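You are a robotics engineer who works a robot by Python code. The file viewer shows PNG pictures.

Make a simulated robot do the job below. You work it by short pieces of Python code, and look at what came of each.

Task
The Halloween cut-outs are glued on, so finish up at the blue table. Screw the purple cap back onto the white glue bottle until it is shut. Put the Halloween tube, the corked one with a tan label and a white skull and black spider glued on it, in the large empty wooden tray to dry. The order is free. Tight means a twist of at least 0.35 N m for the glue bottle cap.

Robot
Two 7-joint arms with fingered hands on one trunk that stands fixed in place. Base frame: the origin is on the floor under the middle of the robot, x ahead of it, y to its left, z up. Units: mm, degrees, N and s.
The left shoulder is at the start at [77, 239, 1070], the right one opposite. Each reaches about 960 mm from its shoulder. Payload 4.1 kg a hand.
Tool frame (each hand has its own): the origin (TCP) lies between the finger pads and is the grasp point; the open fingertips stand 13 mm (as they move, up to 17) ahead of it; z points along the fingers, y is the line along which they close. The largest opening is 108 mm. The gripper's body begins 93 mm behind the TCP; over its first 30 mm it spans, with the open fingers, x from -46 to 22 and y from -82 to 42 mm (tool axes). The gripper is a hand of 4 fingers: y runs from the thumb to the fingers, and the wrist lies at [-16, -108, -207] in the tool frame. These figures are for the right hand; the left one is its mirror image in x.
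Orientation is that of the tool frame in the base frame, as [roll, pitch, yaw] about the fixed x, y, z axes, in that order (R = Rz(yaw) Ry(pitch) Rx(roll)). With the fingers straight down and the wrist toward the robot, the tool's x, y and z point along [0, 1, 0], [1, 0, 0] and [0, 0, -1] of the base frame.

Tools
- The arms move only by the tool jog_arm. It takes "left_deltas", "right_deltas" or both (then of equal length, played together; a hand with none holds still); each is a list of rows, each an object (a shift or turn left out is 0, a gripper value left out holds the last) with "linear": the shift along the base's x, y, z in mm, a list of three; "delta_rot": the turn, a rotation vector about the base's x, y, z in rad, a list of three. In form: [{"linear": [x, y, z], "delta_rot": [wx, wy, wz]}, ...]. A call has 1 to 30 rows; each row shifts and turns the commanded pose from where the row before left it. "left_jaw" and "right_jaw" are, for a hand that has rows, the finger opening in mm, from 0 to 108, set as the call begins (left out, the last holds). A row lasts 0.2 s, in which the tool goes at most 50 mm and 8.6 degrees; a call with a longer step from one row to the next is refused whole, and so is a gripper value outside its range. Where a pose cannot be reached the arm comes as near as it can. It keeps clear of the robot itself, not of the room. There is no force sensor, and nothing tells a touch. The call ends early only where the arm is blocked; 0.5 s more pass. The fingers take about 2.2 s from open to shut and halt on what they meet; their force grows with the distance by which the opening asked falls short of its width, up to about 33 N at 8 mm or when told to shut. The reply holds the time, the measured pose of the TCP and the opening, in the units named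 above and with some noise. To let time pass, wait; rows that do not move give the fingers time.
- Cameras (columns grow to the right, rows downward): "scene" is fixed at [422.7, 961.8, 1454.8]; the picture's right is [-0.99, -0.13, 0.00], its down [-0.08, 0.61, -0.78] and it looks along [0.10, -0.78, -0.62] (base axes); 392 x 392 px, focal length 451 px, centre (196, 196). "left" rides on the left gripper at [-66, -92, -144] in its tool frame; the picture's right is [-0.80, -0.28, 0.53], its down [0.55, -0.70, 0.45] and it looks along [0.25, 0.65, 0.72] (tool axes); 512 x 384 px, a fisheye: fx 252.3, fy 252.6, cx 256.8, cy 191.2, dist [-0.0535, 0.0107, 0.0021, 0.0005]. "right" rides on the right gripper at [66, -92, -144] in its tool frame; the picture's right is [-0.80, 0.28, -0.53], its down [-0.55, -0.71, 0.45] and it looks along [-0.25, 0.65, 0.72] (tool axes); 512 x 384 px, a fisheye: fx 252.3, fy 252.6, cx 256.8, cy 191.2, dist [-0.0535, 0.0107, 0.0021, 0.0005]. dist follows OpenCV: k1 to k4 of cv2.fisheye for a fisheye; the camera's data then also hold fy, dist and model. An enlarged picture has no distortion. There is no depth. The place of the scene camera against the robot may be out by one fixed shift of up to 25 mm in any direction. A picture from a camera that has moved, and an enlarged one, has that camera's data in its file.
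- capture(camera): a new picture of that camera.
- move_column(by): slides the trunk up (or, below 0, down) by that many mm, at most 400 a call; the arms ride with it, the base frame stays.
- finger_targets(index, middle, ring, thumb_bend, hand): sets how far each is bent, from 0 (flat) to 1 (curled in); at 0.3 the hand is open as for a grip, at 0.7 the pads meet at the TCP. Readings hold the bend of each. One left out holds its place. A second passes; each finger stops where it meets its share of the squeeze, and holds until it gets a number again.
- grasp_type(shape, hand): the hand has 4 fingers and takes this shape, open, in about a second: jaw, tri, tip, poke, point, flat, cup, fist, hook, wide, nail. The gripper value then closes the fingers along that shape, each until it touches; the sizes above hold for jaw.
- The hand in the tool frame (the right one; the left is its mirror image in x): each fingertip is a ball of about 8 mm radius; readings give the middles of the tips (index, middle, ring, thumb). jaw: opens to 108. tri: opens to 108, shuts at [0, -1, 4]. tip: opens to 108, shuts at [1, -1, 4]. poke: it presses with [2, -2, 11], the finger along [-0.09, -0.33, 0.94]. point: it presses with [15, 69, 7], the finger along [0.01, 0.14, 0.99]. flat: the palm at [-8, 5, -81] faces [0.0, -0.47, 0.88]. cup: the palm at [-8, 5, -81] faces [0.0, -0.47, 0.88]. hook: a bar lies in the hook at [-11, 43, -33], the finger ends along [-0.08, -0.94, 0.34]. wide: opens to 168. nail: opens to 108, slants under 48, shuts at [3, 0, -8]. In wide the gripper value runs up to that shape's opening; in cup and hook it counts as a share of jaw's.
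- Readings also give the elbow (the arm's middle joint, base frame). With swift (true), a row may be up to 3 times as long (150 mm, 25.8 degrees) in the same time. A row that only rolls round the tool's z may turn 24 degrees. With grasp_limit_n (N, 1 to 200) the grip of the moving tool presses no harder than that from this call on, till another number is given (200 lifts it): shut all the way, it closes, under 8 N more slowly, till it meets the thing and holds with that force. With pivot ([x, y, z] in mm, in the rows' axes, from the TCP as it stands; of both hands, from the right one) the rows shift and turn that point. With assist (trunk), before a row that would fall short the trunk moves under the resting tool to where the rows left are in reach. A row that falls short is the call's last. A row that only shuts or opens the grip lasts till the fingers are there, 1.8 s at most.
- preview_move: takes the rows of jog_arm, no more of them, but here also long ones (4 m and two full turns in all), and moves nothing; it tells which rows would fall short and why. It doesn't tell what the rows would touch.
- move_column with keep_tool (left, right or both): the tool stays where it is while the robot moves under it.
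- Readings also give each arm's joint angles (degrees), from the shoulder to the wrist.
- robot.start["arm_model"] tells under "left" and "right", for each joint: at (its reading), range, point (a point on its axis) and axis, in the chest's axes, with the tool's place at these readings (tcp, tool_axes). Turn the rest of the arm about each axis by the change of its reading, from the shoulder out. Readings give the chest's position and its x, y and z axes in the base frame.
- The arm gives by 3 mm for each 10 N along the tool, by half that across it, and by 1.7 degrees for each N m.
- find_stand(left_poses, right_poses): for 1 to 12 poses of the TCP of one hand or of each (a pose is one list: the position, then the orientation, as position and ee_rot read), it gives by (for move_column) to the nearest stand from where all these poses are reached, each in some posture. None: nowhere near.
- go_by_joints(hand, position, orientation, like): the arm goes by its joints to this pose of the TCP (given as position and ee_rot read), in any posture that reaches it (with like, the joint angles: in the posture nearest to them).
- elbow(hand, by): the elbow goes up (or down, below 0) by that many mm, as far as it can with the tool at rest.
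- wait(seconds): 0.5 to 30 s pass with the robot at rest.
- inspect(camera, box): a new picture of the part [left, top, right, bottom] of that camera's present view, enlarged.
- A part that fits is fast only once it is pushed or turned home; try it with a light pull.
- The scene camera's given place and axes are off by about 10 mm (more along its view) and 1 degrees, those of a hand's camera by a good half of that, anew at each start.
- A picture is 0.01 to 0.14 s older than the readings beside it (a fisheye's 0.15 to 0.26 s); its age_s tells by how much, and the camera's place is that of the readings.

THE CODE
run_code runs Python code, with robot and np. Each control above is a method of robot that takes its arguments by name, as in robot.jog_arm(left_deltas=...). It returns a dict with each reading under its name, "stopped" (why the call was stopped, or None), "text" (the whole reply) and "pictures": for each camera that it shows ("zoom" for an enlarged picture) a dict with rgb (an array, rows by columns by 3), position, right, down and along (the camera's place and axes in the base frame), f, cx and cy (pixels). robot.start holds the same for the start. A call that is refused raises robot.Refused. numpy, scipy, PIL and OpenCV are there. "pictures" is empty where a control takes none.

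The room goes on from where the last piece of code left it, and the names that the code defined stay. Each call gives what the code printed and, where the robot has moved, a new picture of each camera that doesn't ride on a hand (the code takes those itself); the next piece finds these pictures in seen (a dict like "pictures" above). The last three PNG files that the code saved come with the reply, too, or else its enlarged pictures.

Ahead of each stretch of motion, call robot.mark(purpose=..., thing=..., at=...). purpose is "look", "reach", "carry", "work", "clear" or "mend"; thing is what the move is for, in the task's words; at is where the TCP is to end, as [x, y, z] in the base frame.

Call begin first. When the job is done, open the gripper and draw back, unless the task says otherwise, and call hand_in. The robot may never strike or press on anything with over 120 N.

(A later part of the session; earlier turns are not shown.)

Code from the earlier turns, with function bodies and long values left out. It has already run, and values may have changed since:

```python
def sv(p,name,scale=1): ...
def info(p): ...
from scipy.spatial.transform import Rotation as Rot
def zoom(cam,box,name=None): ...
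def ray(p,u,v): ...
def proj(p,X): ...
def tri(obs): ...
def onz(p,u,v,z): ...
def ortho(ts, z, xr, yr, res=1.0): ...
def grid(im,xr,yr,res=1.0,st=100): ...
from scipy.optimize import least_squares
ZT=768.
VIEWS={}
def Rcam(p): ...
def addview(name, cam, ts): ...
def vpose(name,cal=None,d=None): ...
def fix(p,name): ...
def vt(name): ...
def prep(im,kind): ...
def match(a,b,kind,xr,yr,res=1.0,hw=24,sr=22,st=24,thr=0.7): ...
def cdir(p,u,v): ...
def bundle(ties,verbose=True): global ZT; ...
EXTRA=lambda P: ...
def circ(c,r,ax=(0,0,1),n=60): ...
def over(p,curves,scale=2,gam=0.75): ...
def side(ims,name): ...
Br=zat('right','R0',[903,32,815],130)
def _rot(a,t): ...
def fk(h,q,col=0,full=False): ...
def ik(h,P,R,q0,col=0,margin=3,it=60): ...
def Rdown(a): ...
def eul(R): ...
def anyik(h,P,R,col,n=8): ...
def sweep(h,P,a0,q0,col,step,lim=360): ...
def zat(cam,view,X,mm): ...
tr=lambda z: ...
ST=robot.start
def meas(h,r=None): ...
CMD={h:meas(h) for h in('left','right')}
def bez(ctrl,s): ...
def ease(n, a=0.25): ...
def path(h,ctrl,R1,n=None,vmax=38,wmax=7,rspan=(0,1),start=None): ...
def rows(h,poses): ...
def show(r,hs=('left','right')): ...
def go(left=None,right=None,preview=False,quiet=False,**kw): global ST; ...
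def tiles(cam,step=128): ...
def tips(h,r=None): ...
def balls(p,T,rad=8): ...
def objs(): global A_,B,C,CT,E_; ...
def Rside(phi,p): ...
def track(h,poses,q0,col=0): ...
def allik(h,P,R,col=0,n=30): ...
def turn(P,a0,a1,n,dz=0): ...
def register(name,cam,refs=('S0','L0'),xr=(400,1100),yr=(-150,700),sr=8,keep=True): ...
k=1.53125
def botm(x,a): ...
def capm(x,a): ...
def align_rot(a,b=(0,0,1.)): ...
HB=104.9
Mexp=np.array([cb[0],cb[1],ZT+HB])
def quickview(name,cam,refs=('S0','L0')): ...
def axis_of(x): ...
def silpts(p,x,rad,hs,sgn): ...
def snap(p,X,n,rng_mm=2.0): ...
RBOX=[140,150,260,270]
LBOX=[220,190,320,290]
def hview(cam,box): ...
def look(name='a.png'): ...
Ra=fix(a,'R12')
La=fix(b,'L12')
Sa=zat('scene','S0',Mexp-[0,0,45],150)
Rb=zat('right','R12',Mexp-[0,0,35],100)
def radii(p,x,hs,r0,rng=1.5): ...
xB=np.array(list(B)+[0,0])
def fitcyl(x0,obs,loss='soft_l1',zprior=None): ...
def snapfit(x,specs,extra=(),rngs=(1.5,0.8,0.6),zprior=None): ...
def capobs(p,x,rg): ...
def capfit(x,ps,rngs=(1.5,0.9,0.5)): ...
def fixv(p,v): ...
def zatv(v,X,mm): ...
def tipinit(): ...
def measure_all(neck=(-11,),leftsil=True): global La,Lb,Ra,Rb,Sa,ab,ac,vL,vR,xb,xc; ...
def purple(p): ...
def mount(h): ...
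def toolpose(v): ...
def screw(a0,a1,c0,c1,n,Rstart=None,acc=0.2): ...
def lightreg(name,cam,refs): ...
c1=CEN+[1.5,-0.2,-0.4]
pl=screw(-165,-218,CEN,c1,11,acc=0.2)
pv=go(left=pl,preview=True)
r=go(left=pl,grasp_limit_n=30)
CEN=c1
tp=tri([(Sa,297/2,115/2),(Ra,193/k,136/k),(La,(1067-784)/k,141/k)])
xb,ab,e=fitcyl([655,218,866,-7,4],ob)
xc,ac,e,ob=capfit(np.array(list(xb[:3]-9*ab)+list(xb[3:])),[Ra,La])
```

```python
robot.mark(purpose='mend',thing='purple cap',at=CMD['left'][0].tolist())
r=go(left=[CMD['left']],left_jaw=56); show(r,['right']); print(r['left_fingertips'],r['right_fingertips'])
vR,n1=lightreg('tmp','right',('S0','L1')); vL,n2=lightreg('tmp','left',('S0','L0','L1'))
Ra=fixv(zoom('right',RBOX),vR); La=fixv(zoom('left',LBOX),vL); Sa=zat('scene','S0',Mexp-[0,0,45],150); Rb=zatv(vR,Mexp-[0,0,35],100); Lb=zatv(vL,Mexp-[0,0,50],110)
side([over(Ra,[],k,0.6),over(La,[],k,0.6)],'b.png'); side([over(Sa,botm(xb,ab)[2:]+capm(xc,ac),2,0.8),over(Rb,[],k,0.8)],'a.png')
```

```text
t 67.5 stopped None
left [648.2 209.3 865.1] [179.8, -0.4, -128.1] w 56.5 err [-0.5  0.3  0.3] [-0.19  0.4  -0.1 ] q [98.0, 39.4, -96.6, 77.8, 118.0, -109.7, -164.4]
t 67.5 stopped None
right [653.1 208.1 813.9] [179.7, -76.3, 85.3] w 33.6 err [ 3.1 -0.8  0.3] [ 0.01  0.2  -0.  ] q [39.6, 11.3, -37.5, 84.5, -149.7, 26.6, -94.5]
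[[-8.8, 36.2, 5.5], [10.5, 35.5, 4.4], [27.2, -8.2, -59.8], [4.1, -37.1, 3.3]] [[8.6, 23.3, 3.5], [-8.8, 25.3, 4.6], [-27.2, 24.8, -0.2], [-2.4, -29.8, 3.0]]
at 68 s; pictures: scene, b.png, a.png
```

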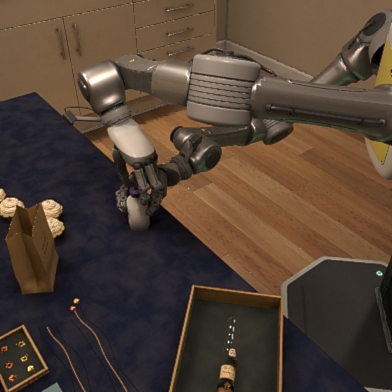

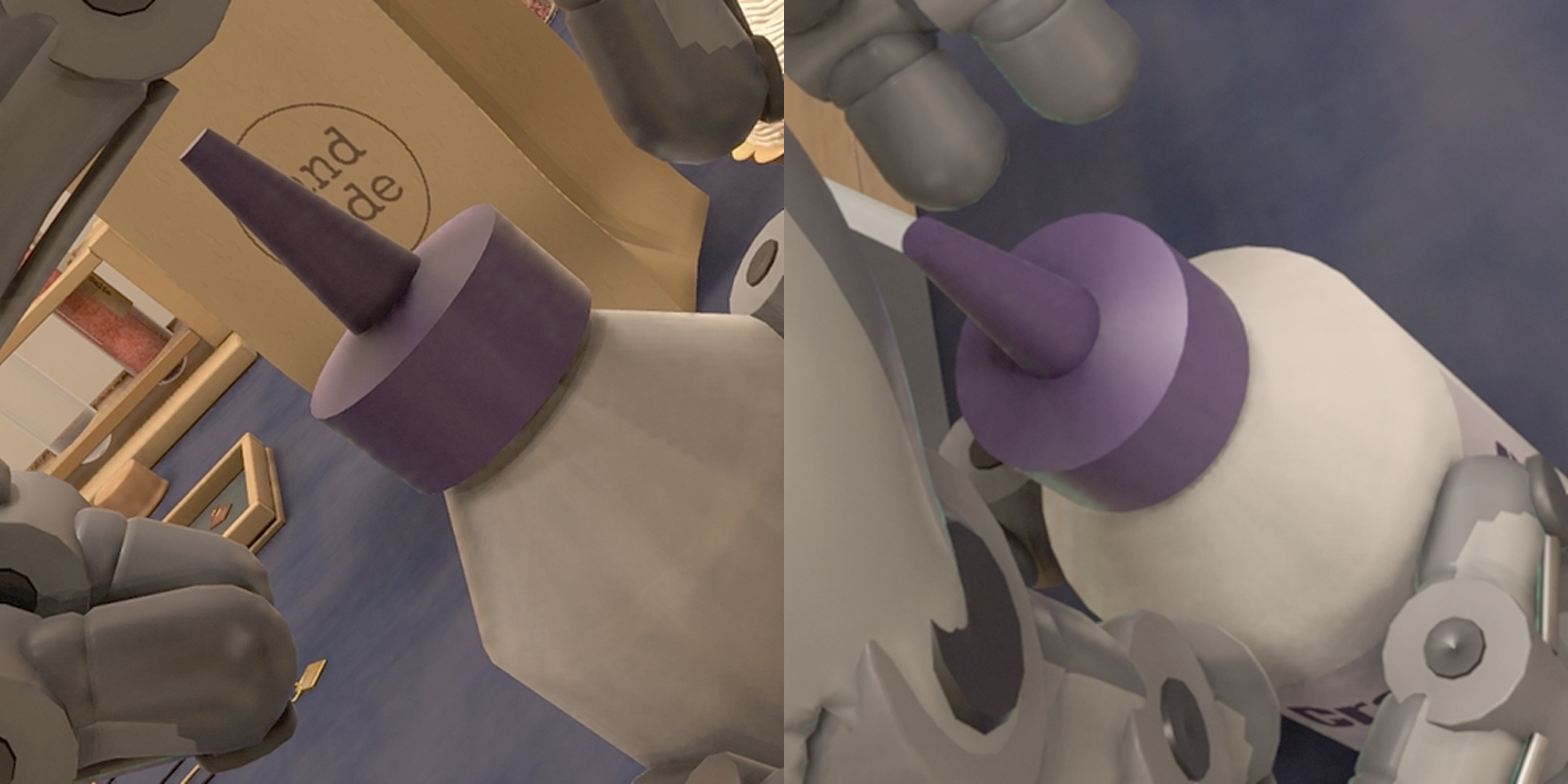

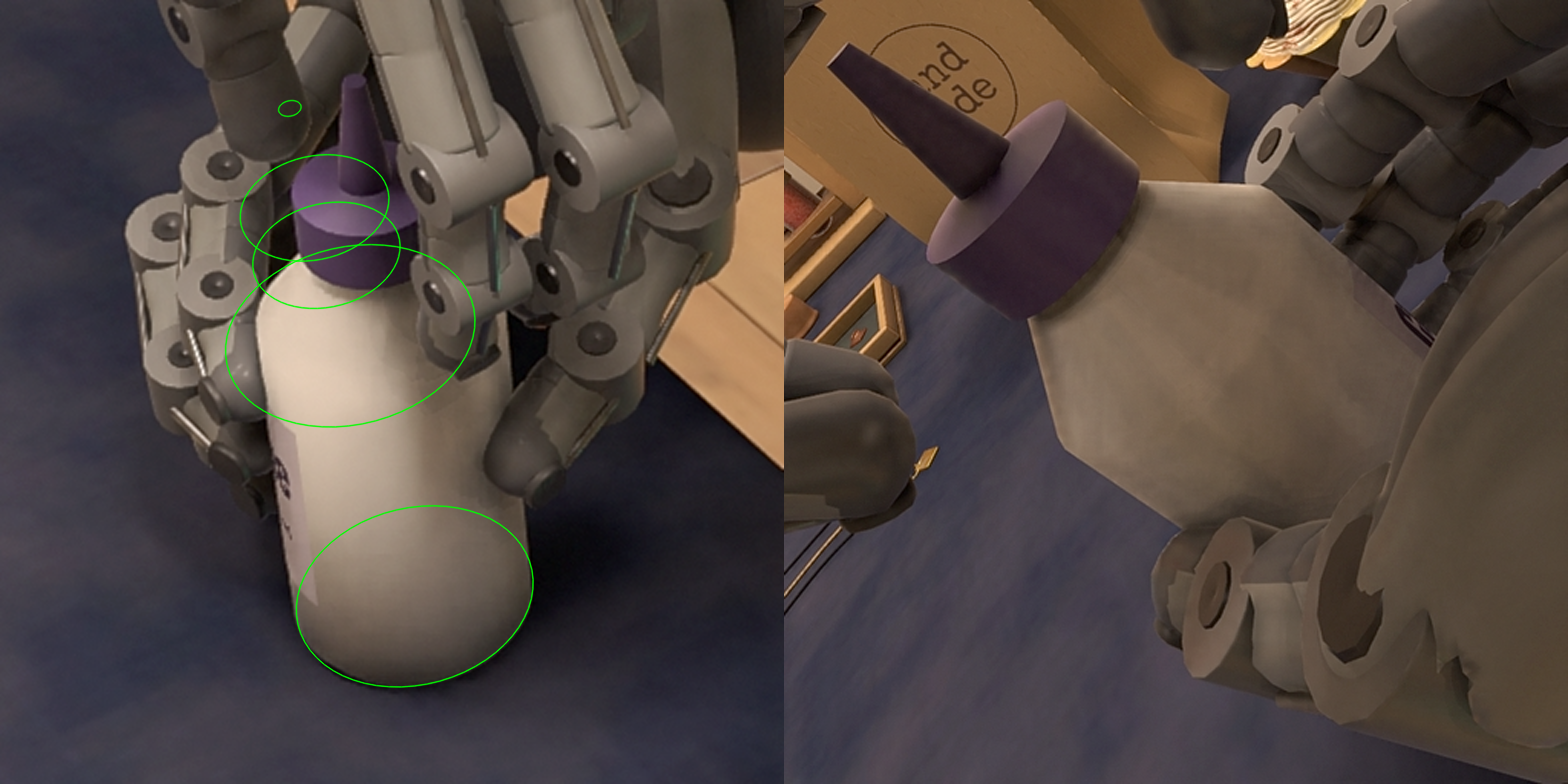

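```python
specs=[(Sa,23.,[-80,-84,-88,-96],1),(Sa,23.,[-32,-36,-90,-94,-98],-1),(Rb,23.,[-31,-35,-40,-45],-1),(Rb,23.,[-31,-36,-40],1),(Lb,23.,[-32,-38,-44],1),(Lb,23.,[-32,-38,-44],-1)]
xb,ab,e,ob=snapfit(np.array([648.6,208.5,865.7,-1,0]),specs,rngs=(2.5,1.2,0.6),zprior=ZT+HB); print('bottle',xb.round(2).tolist(),e)
xc=np.array(list(xb[:3]-9*ab)+list(xb[3:])); tp=tipinit(); print(tp); xc[:3]=tp[0]-37.3*ab
xc,ac,e,ob=capfit(xc,[Ra,La]); print('cap',xc.round(2).tolist(),len(e),np.median(abs(e)),abs(e).max()); print((xc-xb).round(2))
side([over(Ra,botm(xb,ab)[1:3]+capm(xc,ac),k,0.6),over(Sa,botm(xb,ab)[2:]+capm(xc,ac),2,0.8)],'b.png')
# depth of the cap against the bottle's shoulder, from the right camera alone
def depth_r(p,x):
    # height of nozzle tip over the shoulder corner / cone along the bottle axis
    a=axis_of(x); out=[]
    for sg in(1,-1):
        for h in(-15,-18,-21,-24):
            rad=11.5+(-h-11.0)*(11.5/17.3)
            X,n=silpts(p,x,rad,[h],sg)[0]; s=snap(p,X,n,1.5)
            if s is None: continue
            o,d=ray(p,*s[0]); nn=np.cross(a,d); nn/=np.linalg.norm(nn); out.append(round(abs((o-x[:3])@nn)-rad,2))
    return out
print(depth_r(Ra,xb)); print(depth_r(fix(Br,'R0'),xB))
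```

```text
bottle [648.21, 210.23, 865.69, -3.01, -0.73] [ 0.01  0.07 -0.01  0.07  0.04  0.04  0.04  0.06  0.03 -0.06 -0.05  0.
  0.02 -0.07 -0.08 -0.11 -0.04 -0.01  0.03  0.44  0.  ]
(array([647.8, 211.6, 894.3]), [0.0, 0.0])
cap [648.34, 209.67, 857.38, -2.73, -0.87] 84 0.11 0.45
[ 0.14 -0.56 -8.31  0.28 -0.14]
[np.float64(0.75), np.float64(1.01), np.float64(1.31), np.float64(0.86), np.float64(1.2)]
[np.float64(0.19), np.float64(0.22), np.float64(0.56), np.float64(1.27), np.float64(-0.49)]
at 68 s; pictures: b.png
```

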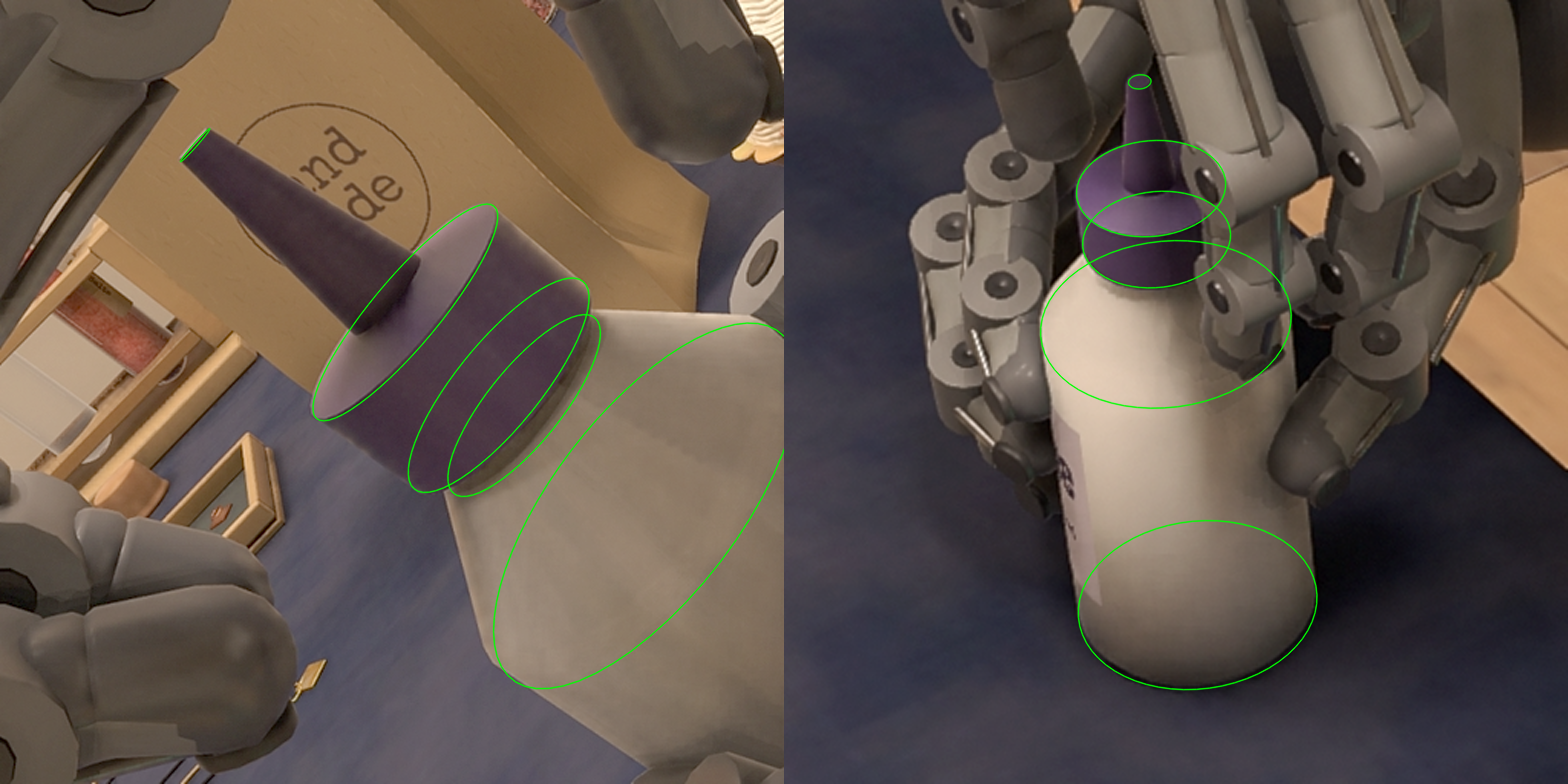

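```python
xb[2]=ZT+HB*ab[2]+23*np.sqrt(1-ab[2]**2)*0.95
cb=xb[:3]-HB*ab; print('base',cb.round(1))
Q=align_rot(ab); P,R=CMD['right']; Pm,_=meas('right'); piv=cb+(P-Pm)*[1,1,0]
Pn=piv+Q@(P-piv)+[0,0,ZT-cb[2]-0.3]; print(P,Pn)
Pt,Rt=toolpose(vL); print('left true-cmd',(Pt-CMD['left'][0]).round(1))
OFF=np.array([1.5,-2.2,10.3])
P,R=CMD['left']; c0=P+R@OFF; CEN=np.array([cb[0]+0.8,cb[1],ZT+HB-9.4-1.0]); print(c0,CEN)
pl=screw(-218,-125,c0,CEN,14,acc=0.2)
pr=path('right',[Pn],Q@CMD['right'][1],n=5)
pv=go(left=pl,right=pr,preview=True)
assert 'fall short' not in pv['text']
robot.mark(purpose='reach',thing='purple cap',at=pl[-1][0].tolist())
r=go(left=pl,right=pr); HEAD=-125; print(r['left_fingertips'],r['right_fingertips'])
xb=np.array([cb[0],cb[1],ZT+HB,0,0]); xc=xb-[0,0,9.4,0,0]
measure_all(leftsil=False)
Pt,Rt=toolpose(vL); print('cap in tool by camera',(Rt.T@(xc[:3]-Pt)).round(2),'true-cmd',(Pt-CMD['left'][0]).round(1))
side([over(Sa,botm(xb,ab)[2:],2,0.8),over(Rb,botm(xb,ab)[2:],k,0.8)],'a.png')
```

```text
base [649.5 204.7 762. ]
[650.04735402 208.94806723 813.56980543] [650.70504259 206.23599075 812.14622044]
left true-cmd [-2.1  1.4  1.4]
[649.46084631 206.42997312 854.5437101 ] [650.34270057 204.72248601 855.29259404]
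every row is in reach
left fingertips at the last pose, as now bent (base frame): [[620.0, 179.0, 862.0], [635.0, 168.0, 863.0], [674.0, 194.0, 927.0], [672.0, 231.0, 864.0]]
right fingertips at the last pose, as now bent (base frame): [[676.0, 210.0, 820.0], [678.0, 206.0, 803.0], [676.0, 199.0, 786.0], [623.0, 211.0, 811.0]]
t 71.6 stopped None
left [647.7 202.6 867.2] [179.9, 0.1, -35.3] w 56.5 err [-0.2 -1.2  1.6] [-0.02  0.14 -0.3 ] q [92.4, 53.2, -90.5, 76.2, 142.5, -79.9, -92.7]
right [652.5 205.6 813. ] [-176.6, -79.1, 81.7] w 33.7 err [ 1.8 -0.6  0.9] [-0.13 -0.06  0.02] q [38.8, 11.8, -38.4, 83.0, -147.7, 22.3, -94.2]
[[-8.8, 36.2, 5.5], [10.5, 35.5, 4.4], [27.2, -8.2, -59.8], [4.1, -37.1, 3.3]] [[8.6, 23.3, 3.5], [-9.0, 25.4, 4.5], [-26.5, 24.4, -0.6], [-2.4, -29.8, 3.0]]
255 403 [-0.72 -0.24  0.17  0.01 -0.02  0.  ] [ 0.18 -1.75  0.15  0.01  0.06  0.08]
bottle [648.5, 204.65, 865.69, 0.08, -0.07] 18 0.03 0.08
tip (array([648.5, 204.5, 893.9]), [0.1, 0.1])
cap [648.46, 205.12, 856.71, 0.43, -0.02] 59 0.08 0.37
cap - mouth [-0.04  0.48 -8.98  0.35  0.06]
cap in left tool [-0.8 -2.5 10.5] [ 0.002  0.008 -1.   ]
cap in tool by camera [ 0.52 -2.59 10.14] true-cmd [-1.3 -0.5  1.3]
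at 72 s; pictures: scene, b.png, a.png
```

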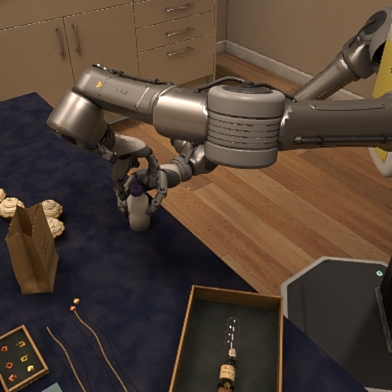

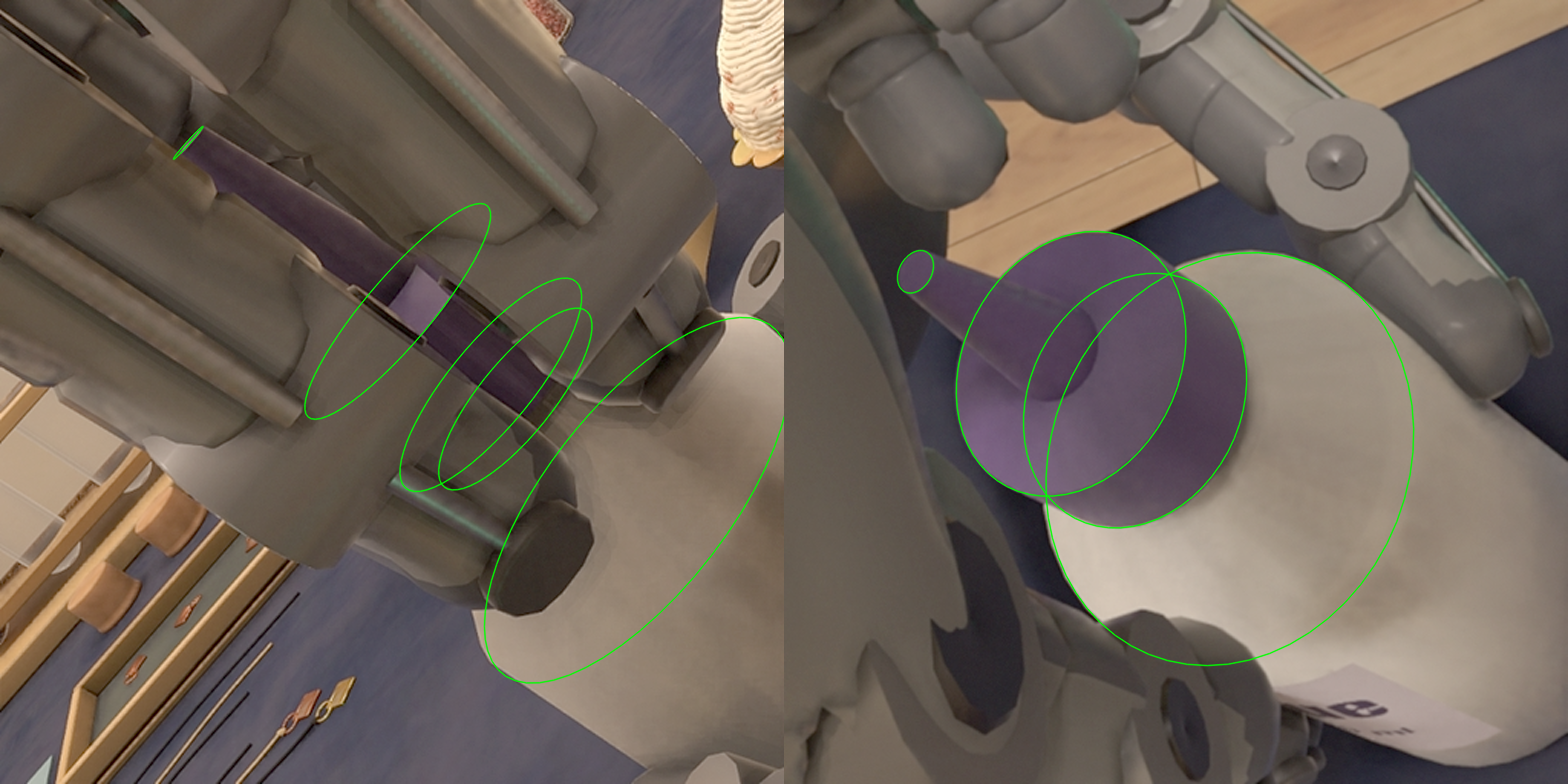

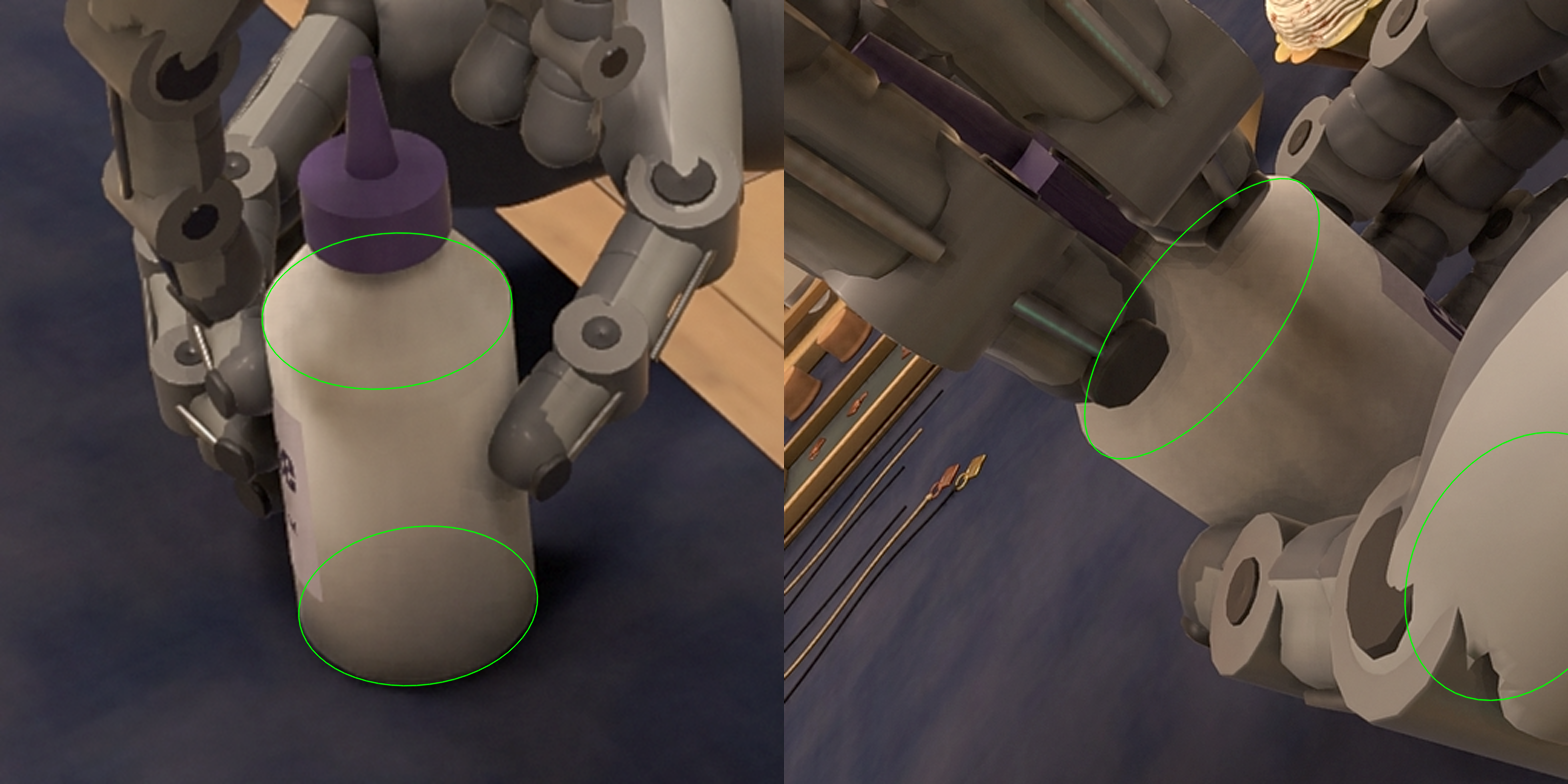

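```python
def yawerr(h,v=None):
    R=meas(h)[1] if v is None else toolpose(v)[1]
    return np.degrees(Rot.from_matrix(R@CMD[h][1].T).as_rotvec())
Z0={'left':yawerr('left'),'right':yawerr('right'),'leftc':yawerr('left',vL),'rightc':yawerr('right',vR)}; print(Z0)
P,R=CMD['left']; P=P-1.0*R[:,0]; CEN=P+R@OFF
r=go(left=[(P,R)]*7,left_jaw=0,grasp_limit_n=25); show(r,['right']); print(r['left_fingertips'],r['left_bend'],r['right_fingertips'])
measure_all(leftsil=False)
Pt,Rt=toolpose(vL); print('cap in tool by camera',(Rt.T@(xc[:3]-Pt)).round(2))
print('yaw L',yawerr('left',vL)-Z0['leftc'],'yaw R',yawerr('right',vR)-Z0['rightc'])
```

```text
{'left': array([-0.02419288,  0.13933679, -0.29991258]), 'right': array([-0.12873496, -0.06339048,  0.02009336]), 'leftc': array([-0.08925275,  0.25344253, -0.13329486]), 'rightc': array([ 0.01937302,  0.08452819, -0.00652941])}
t 74.9 stopped None
left [646.1 202.6 866.6] [180.0, 0.1, -35.4] w 18.2 err [-0.9 -1.8  1. ] [ 0.06  0.08 -0.4 ] q [92.4, 53.5, -90.5, 76.6, 142.4, -79.8, -92.7]
t 74.9 stopped None
right [652.4 205.8 813.1] [-176.6, -79.1, 81.8] w 33.8 err [ 1.7 -0.4  1. ] [-0.13 -0.06  0.12] q [38.8, 11.9, -38.5, 83.0, -147.6, 22.2, -94.2]
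[[-8.4, 12.6, 4.3], [10.1, 15.1, 4.2], [27.1, -3.9, -70.5], [0.6, -21.9, 2.1]] [0.67, 0.65, 1.0, 0.6] [[8.6, 23.3, 3.5], [-9.8, 25.4, 3.8], [-27.4, 25.3, -0.1], [-2.4, -29.8, 3.0]]
264 385 [-0.78 -0.22  0.18  0.03 -0.01  0.  ] [-0.12 -0.42  0.43  0.02  0.02  0.09]
bottle [648.37, 204.62, 865.69, 0.13, -0.06] 18 0.03 0.07
tip (array([648.1, 205.1, 893.9]), [0.3, 0.3])
cap [648.32, 204.72, 856.54, 0.25, -0.02] 46 0.10500000000000001 0.46
cap - mouth [-0.06  0.1  -9.15  0.12  0.04]
cap in left tool [ 0.6 -3.  10.1] [ 0.     0.004 -1.   ]
cap in tool by camera [ 1.44 -2.91 10.08]
yaw L [ 0.04358604 -0.02065508 -0.08116969] yaw R [-0.00276368 -0.06926701  0.03763738]
at 75 s; pictures: scene, b.png
```

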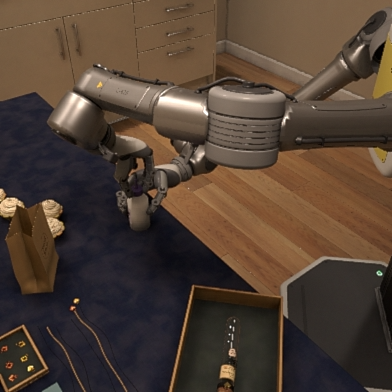

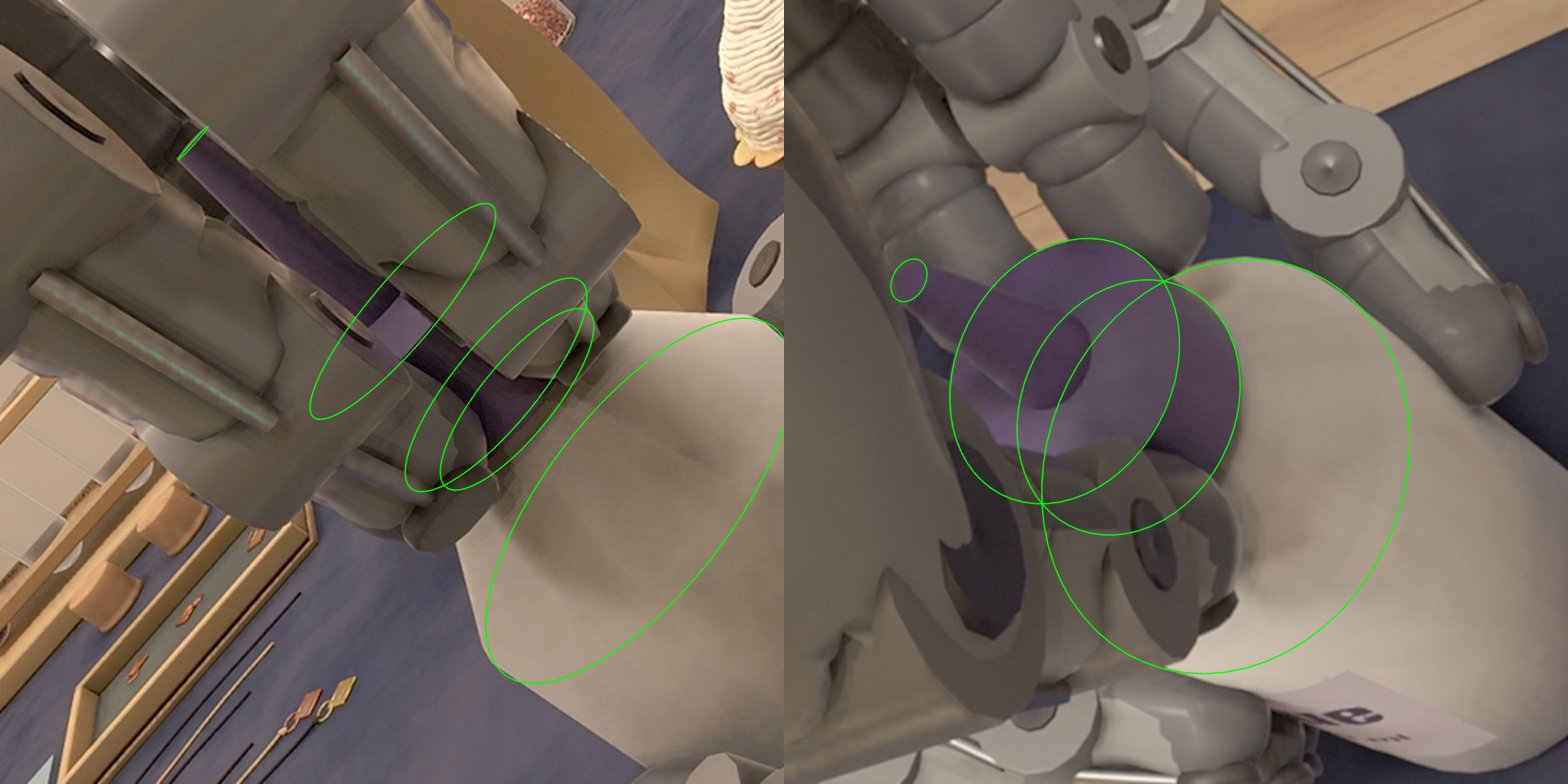

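```python
OFF=np.array([1.4,-2.7,10.1]); P,R=CMD['left']; CEN=P+R@OFF
def step(d,n=3):
    global HEAD
    pl=screw(HEAD,HEAD-d,CEN,CEN,n,acc=0.3); r=go(left=pl,quiet=True); HEAD-=d
    eL=yawerr('left')-Z0['left']; eR=yawerr('right')-Z0['right']
    print('head',HEAD,'L',eL.round(2),'R',eR.round(2),'tips',r['left_fingertips'][0],r['left_fingertips'][1],r['left_fingertips'][3],'Rtips',r['right_fingertips'],r['stopped'])
    return eL,eR
robot.mark(purpose='work',thing='purple cap',at=CMD['left'][0].tolist())
step(10)
measure_all(leftsil=False)
Pt,Rt=toolpose(vL); print('cap in tool by camera',(Rt.T@(xc[:3]-Pt)).round(2))
print('yaw L',yawerr('left',vL)-Z0['leftc'],'yaw R',yawerr('right',vR)-Z0['rightc'])
side([over(Sa,[],2,0.8),over(Lb,[],k,0.8)],'a.png')
```

```text
head -135 L [-0.26 -0.28  0.3 ] R [ 0.1  -0.01 -0.3 ] tips [-8.4, 12.6, 4.3] [10.1, 15.1, 4.2] [0.7, -19.8, 2.6] Rtips [[9.1, 22.1, 5.1], [-9.9, 25.3, 2.8], [-27.4, 25.3, -0.1], [-3.5, -29.7, 2.4]] None
267 416 [ 0.03 -0.03  1.7  -0.13 -0.1  -0.04] [ 0.06 -1.    0.65 -0.28 -0.19 -0.06]
bottle [648.42, 203.79, 865.69, 0.63, -0.02] 18 0.055 0.1
tip (array([637.2, 185.1, 866.3]), [9.0, 9.0])
cap [637.03, 188.28, 834.99, -0.57, 12.02] 5 0.0 0.0
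cap - mouth [-11.39 -15.51 -30.7   -1.21  12.04]
cap in left tool [ 3.5 16.4 31.5] [ 0.145 -0.153 -0.978]
cap in tool by camera [ 4.45 16.62 31.54]
yaw L [-0.31964636 -0.32893399  0.48754792] yaw R [ 0.00656535 -0.06745724 -0.22267765]
at 76 s; pictures: scene, b.png, a.png
```

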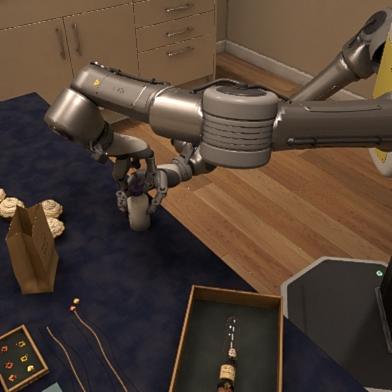

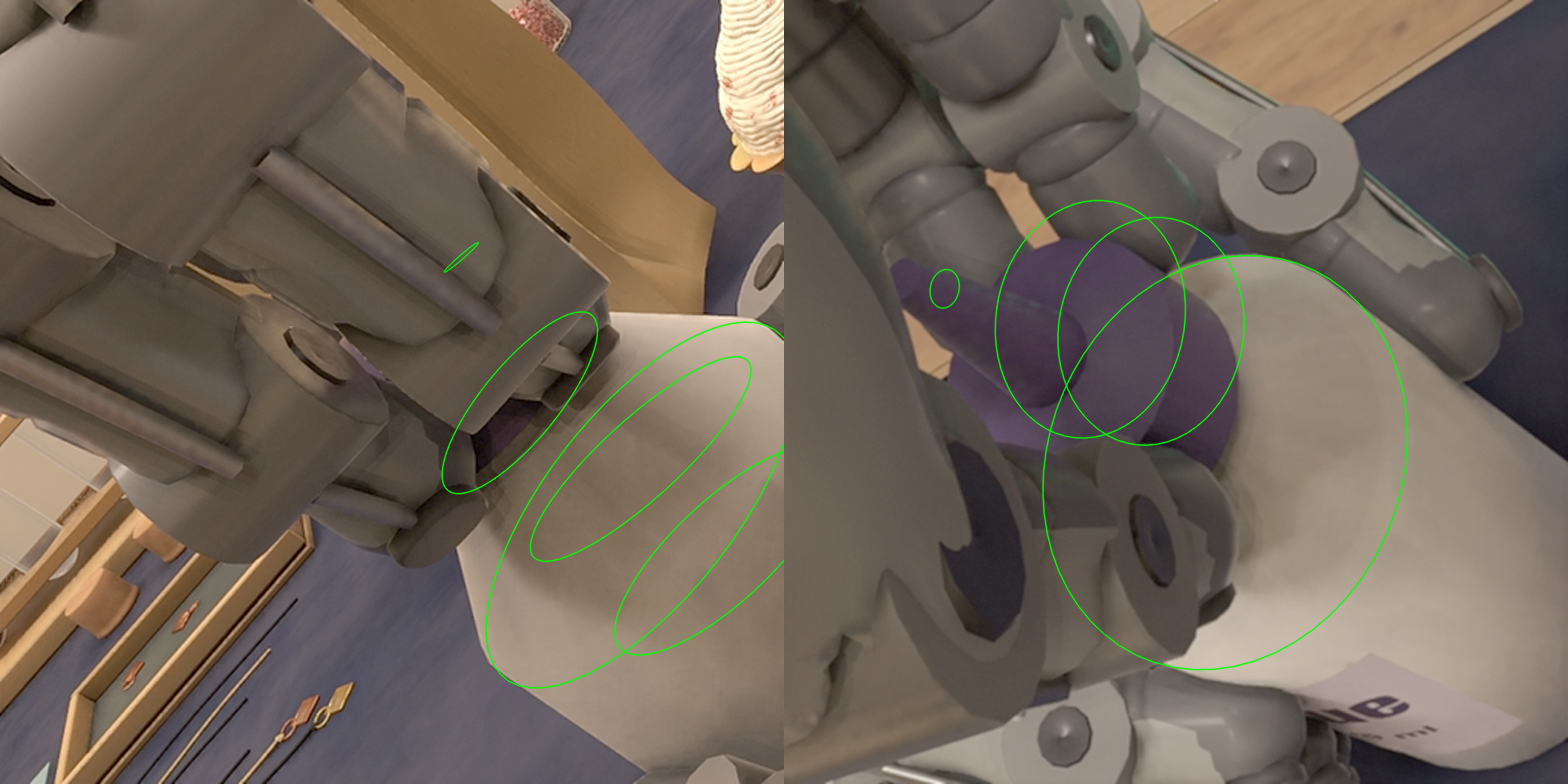

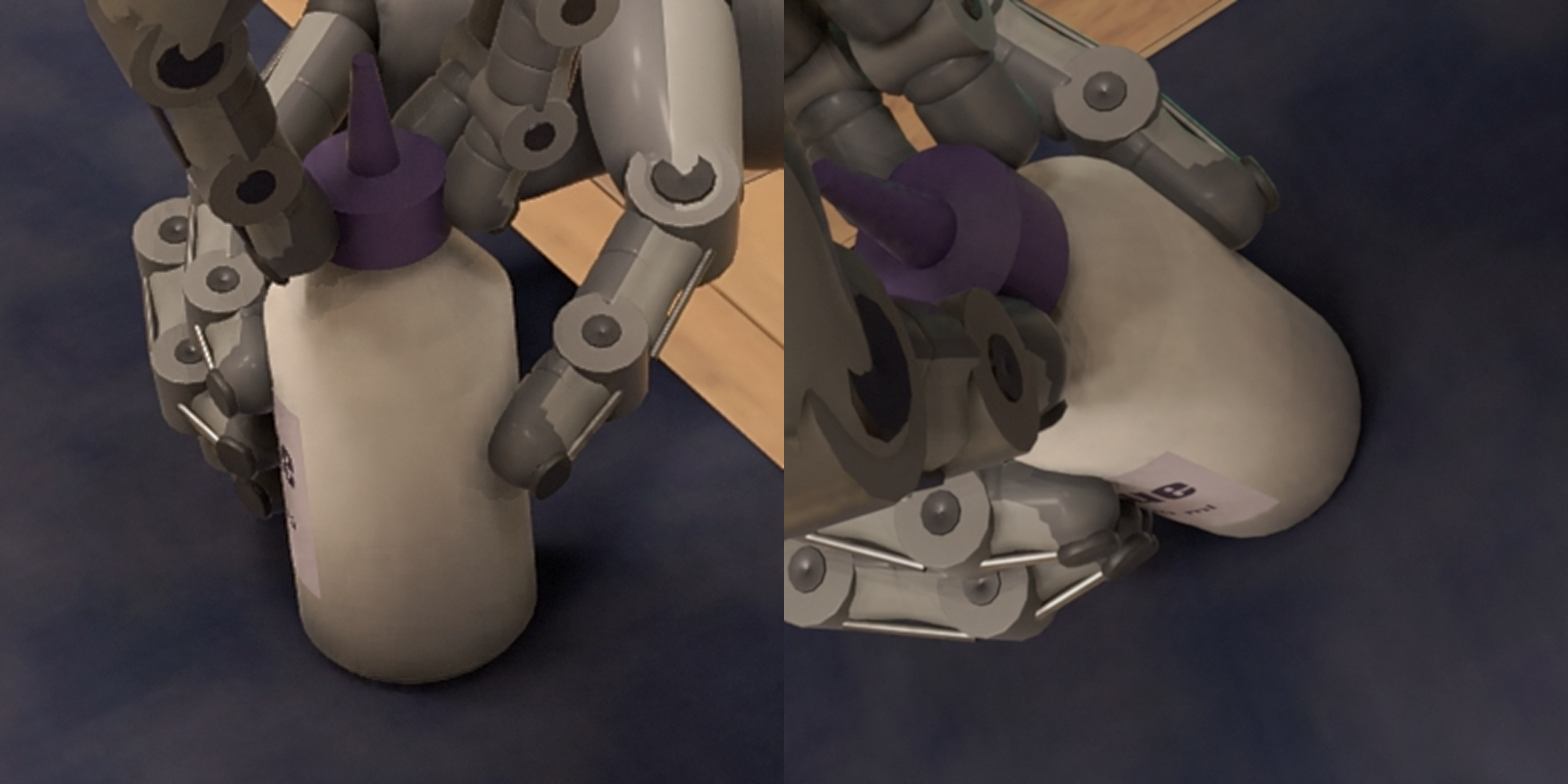

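```python
for i in range(3):
    eL,eR=step(8)
    f=ST['left_fingertips']
    if -eR[2]>0.75 or eL[2]>0.9 or f[0][1]-f[1][1]>2.5 or f[1][1]-f[0][1]>7: break
def state():
    global vR,vL,La,Sa,Lb,Ra
    vR,n1=lightreg('tmp','right',('S0','L1')); vL,n2=lightreg('tmp','left',('S0','L0','L1'))
    La=fixv(zoom('left',LBOX),vL); Ra=fixv(zoom('right',RBOX),vR); Sa=zat('scene','S0',Mexp-[0,0,45],150)
    print('yaw L',(yawerr('left',vL)-Z0['leftc']).round(2),'yaw R',(yawerr('right',vR)-Z0['rightc']).round(2))
    side([over(Sa,[],2,0.8),over(La,[],k,0.6)],'a.png')
state()
```

```text
head -143 L [-0.26 -0.1   0.8 ] R [-0.01 -0.06 -0.69] tips [-8.9, 13.9, 3.5] [8.6, 14.3, 3.2] [0.7, -19.8, 2.6] Rtips [[7.6, 21.6, 3.6], [-9.9, 25.3, 2.8], [-27.4, 25.3, -0.1], [-3.5, -29.7, 2.4]] None
head -151 L [-0.35  0.11  0.7 ] R [ 0.01  0.08 -0.81] tips [-9.4, 13.1, 4.0] [8.4, 15.4, 4.0] [0.7, -19.8, 2.6] Rtips [[7.6, 21.6, 3.6], [-9.9, 24.2, 2.6], [-27.1, 24.0, -0.7], [-3.1, -31.7, 3.3]] None
yaw L [-0.42  0.15  0.82] yaw R [ 0.   -0.04 -0.71]
at 78 s; pictures: scene, a.png
```

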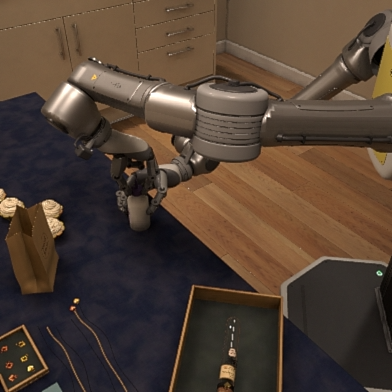

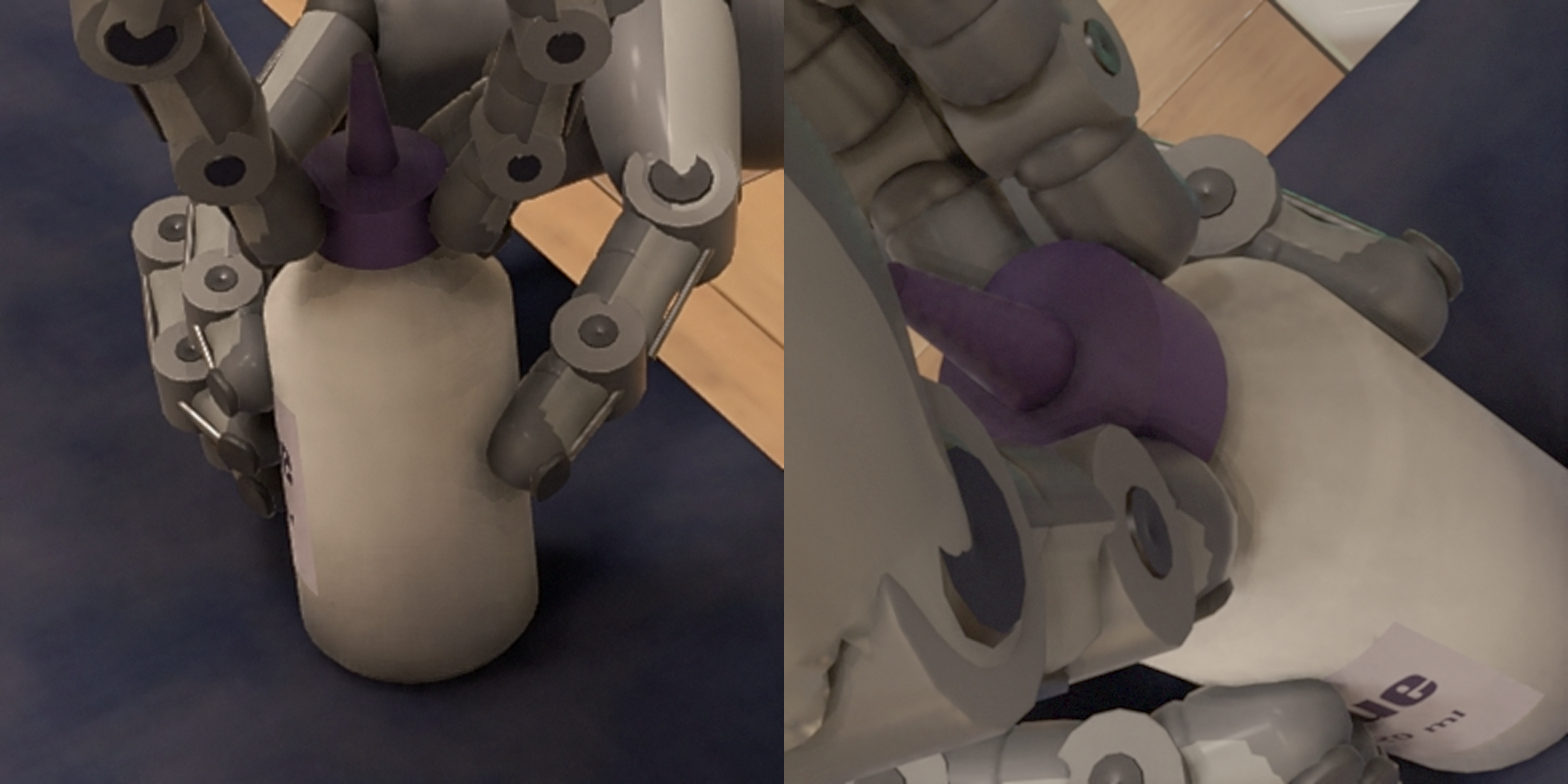

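```python
pl=screw(HEAD,HEAD-8,CEN,CEN,5,acc=0.3); r=go(left=pl,quiet=True,grasp_limit_n=33); HEAD-=8
print('L',(yawerr('left')-Z0['left']).round(2),'R',(yawerr('right')-Z0['right']).round(2),r['left_fingertips'],r['right_fingertips'],r['left_grip_width'])
state()
```

```text
L [-0.25  0.29  0.3 ] R [ 0.28 -0.13 -0.19] [[-10.0, 9.2, 3.2], [13.1, 16.1, 4.4], [27.3, -4.4, -70.9], [-0.7, -17.2, 1.8]] [[7.6, 21.6, 3.6], [-9.1, 24.9, 2.4], [-27.1, 24.0, -0.7], [-2.5, -30.0, 3.0]] 16.0
yaw L [-0.19  0.15  0.22] yaw R [ 0.17 -0.06 -0.21]
at 80 s; pictures: scene, a.png
```

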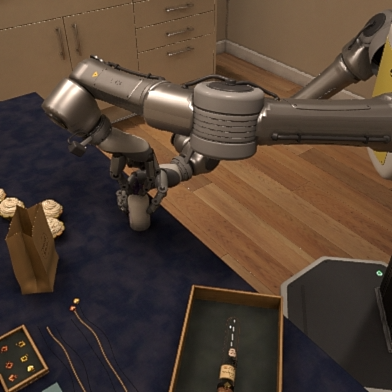

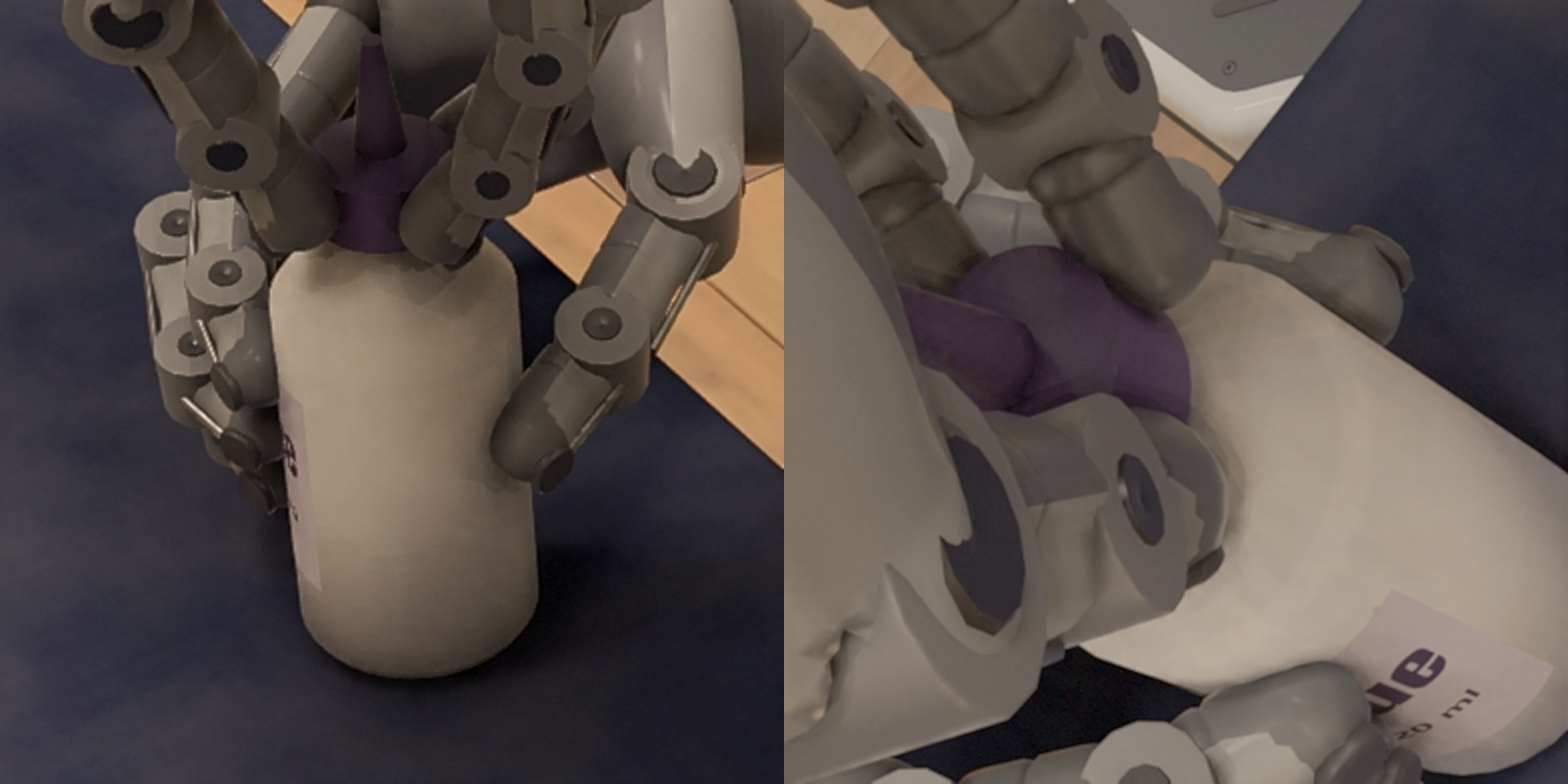

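```python
P,R=CMD['left']; END_L=np.array([560.,360,1000])
pl=path('left',[P+[0,0,90],P+[-20,35,125],END_L],Rdown(-115),vmax=32,rspan=(0.3,1)); print(np.array([p for p,_ in pl]).round())
pv=go(left=pl,preview=True)
assert 'every row is in reach' in pv['text']
robot.mark(purpose='clear',thing='purple cap',at=END_L.tolist())
r=go(left=[CMD['left']],left_jaw=58); print(r['left_fingertips'])
assert r['left_grip_width']>48
r=go(left=pl); show(r,['right']); print(r['right_fingertips'])
vR,n1=lightreg('tmp','right',('S0','L1'))
Ra=fixv(zoom('right',RBOX),vR); Sa=zat('scene','S0',Mexp-[0,0,40],150); Rb=zatv(vR,Mexp-[0,0,35],100)
specs=[(Sa,23.,[-32,-36,-42,-80,-88,-96],1),(Sa,23.,[-32,-90,-94,-98],-1),(Rb,23.,[-31,-35,-40,-45],-1),(Rb,23.,[-31,-36,-40],1)]
xb,ab,e,ob=snapfit(np.array([648.3,203.8,865.7,0.5,0]),specs,rngs=(2.5,1.2,0.6),zprior=ZT+HB); print('bottle',xb.round(2).tolist(),e)
xc,ac,e,ob=capfit(np.array(list(xb[:3]-9*ab)+list(xb[3:])),[Ra,Sa]); print('cap',xc.round(2).tolist(),len(e),np.median(abs(e)),abs(e).max()); print((xc-xb).round(2))
side([over(Sa,botm(xb,ab)[2:]+capm(xc,ac),2,0.8),over(Ra,botm(xb,ab)[2:3]+capm(xc,ac),k,0.6)],'a.png')
```

```text
[[ 647.  206.  870.]
 [ 646.  207.  884.]
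 [ 645.  210.  908.]
 [ 640.  218.  934.]
 [ 632.  232.  957.]
 [ 621.  252.  973.]
 [ 608.  275.  984.]
 [ 594.  299.  991.]
 [ 581.  323.  996.]
 [ 569.  344.  998.]
 [ 562.  356. 1000.]
 [ 560.  360. 1000.]]
every row is in reach
left fingertips at the last pose, as now bent (base frame): [[547.0, 355.0, 998.0], [564.0, 338.0, 997.0], [586.0, 351.0, 1072.0], [567.0, 374.0, 999.0]]
t 81.6 stopped None
left [646.8 205.5 868.3] [179.7, -0.1, -69.1] w 57.2 err [ 0.1 -0.6  2.7] [-0.2   0.24 -0.1 ] q [92.2, 44.6, -87.2, 67.5, 136.0, -101.3, -118.1]
[[-9.6, 35.5, 5.5], [9.2, 36.1, 3.9], [27.1, -8.6, -60.4], [3.1, -37.4, 2.8]]
t 84.5 stopped None
left [ 560.2  359.2 1000.4] [179.9, -0.2, -25.4] w 57.2 err [ 0.2 -0.8  0.4] [-0.18 -0.14 -0.4 ] q [101.2, 80.8, -89.9, 90.0, 147.2, -89.6, -86.4]
t 84.5 stopped None
right [650.6 206.7 812.5] [-176.3, -79.1, 81.4] w 33.5 err [-0.1  0.5  0.4] [-0.12 -0.01  0.01] q [38.9, 11.8, -38.3, 83.1, -147.7, 22.6, -94.1]
[[10.0, 22.2, 3.9], [-9.1, 24.9, 2.4], [-26.9, 24.4, 0.7], [-2.5, -30.0, 3.0]]
bottle [647.71, 204.19, 865.69, 0.41, 0.01] [ 0.06  0.02  0.13  0.05  0.05  0.03  0.05  0.07  0.06 -0.03 -0.05 -0.06
 -0.07 -0.07 -0.04 -0.04  0.  ]
cap [647.78, 204.66, 856.58, 0.22, -0.09] 79 0.12 0.51
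[ 0.07  0.47 -9.11 -0.19 -0.1 ]
at 84 s; pictures: scene, a.png
```

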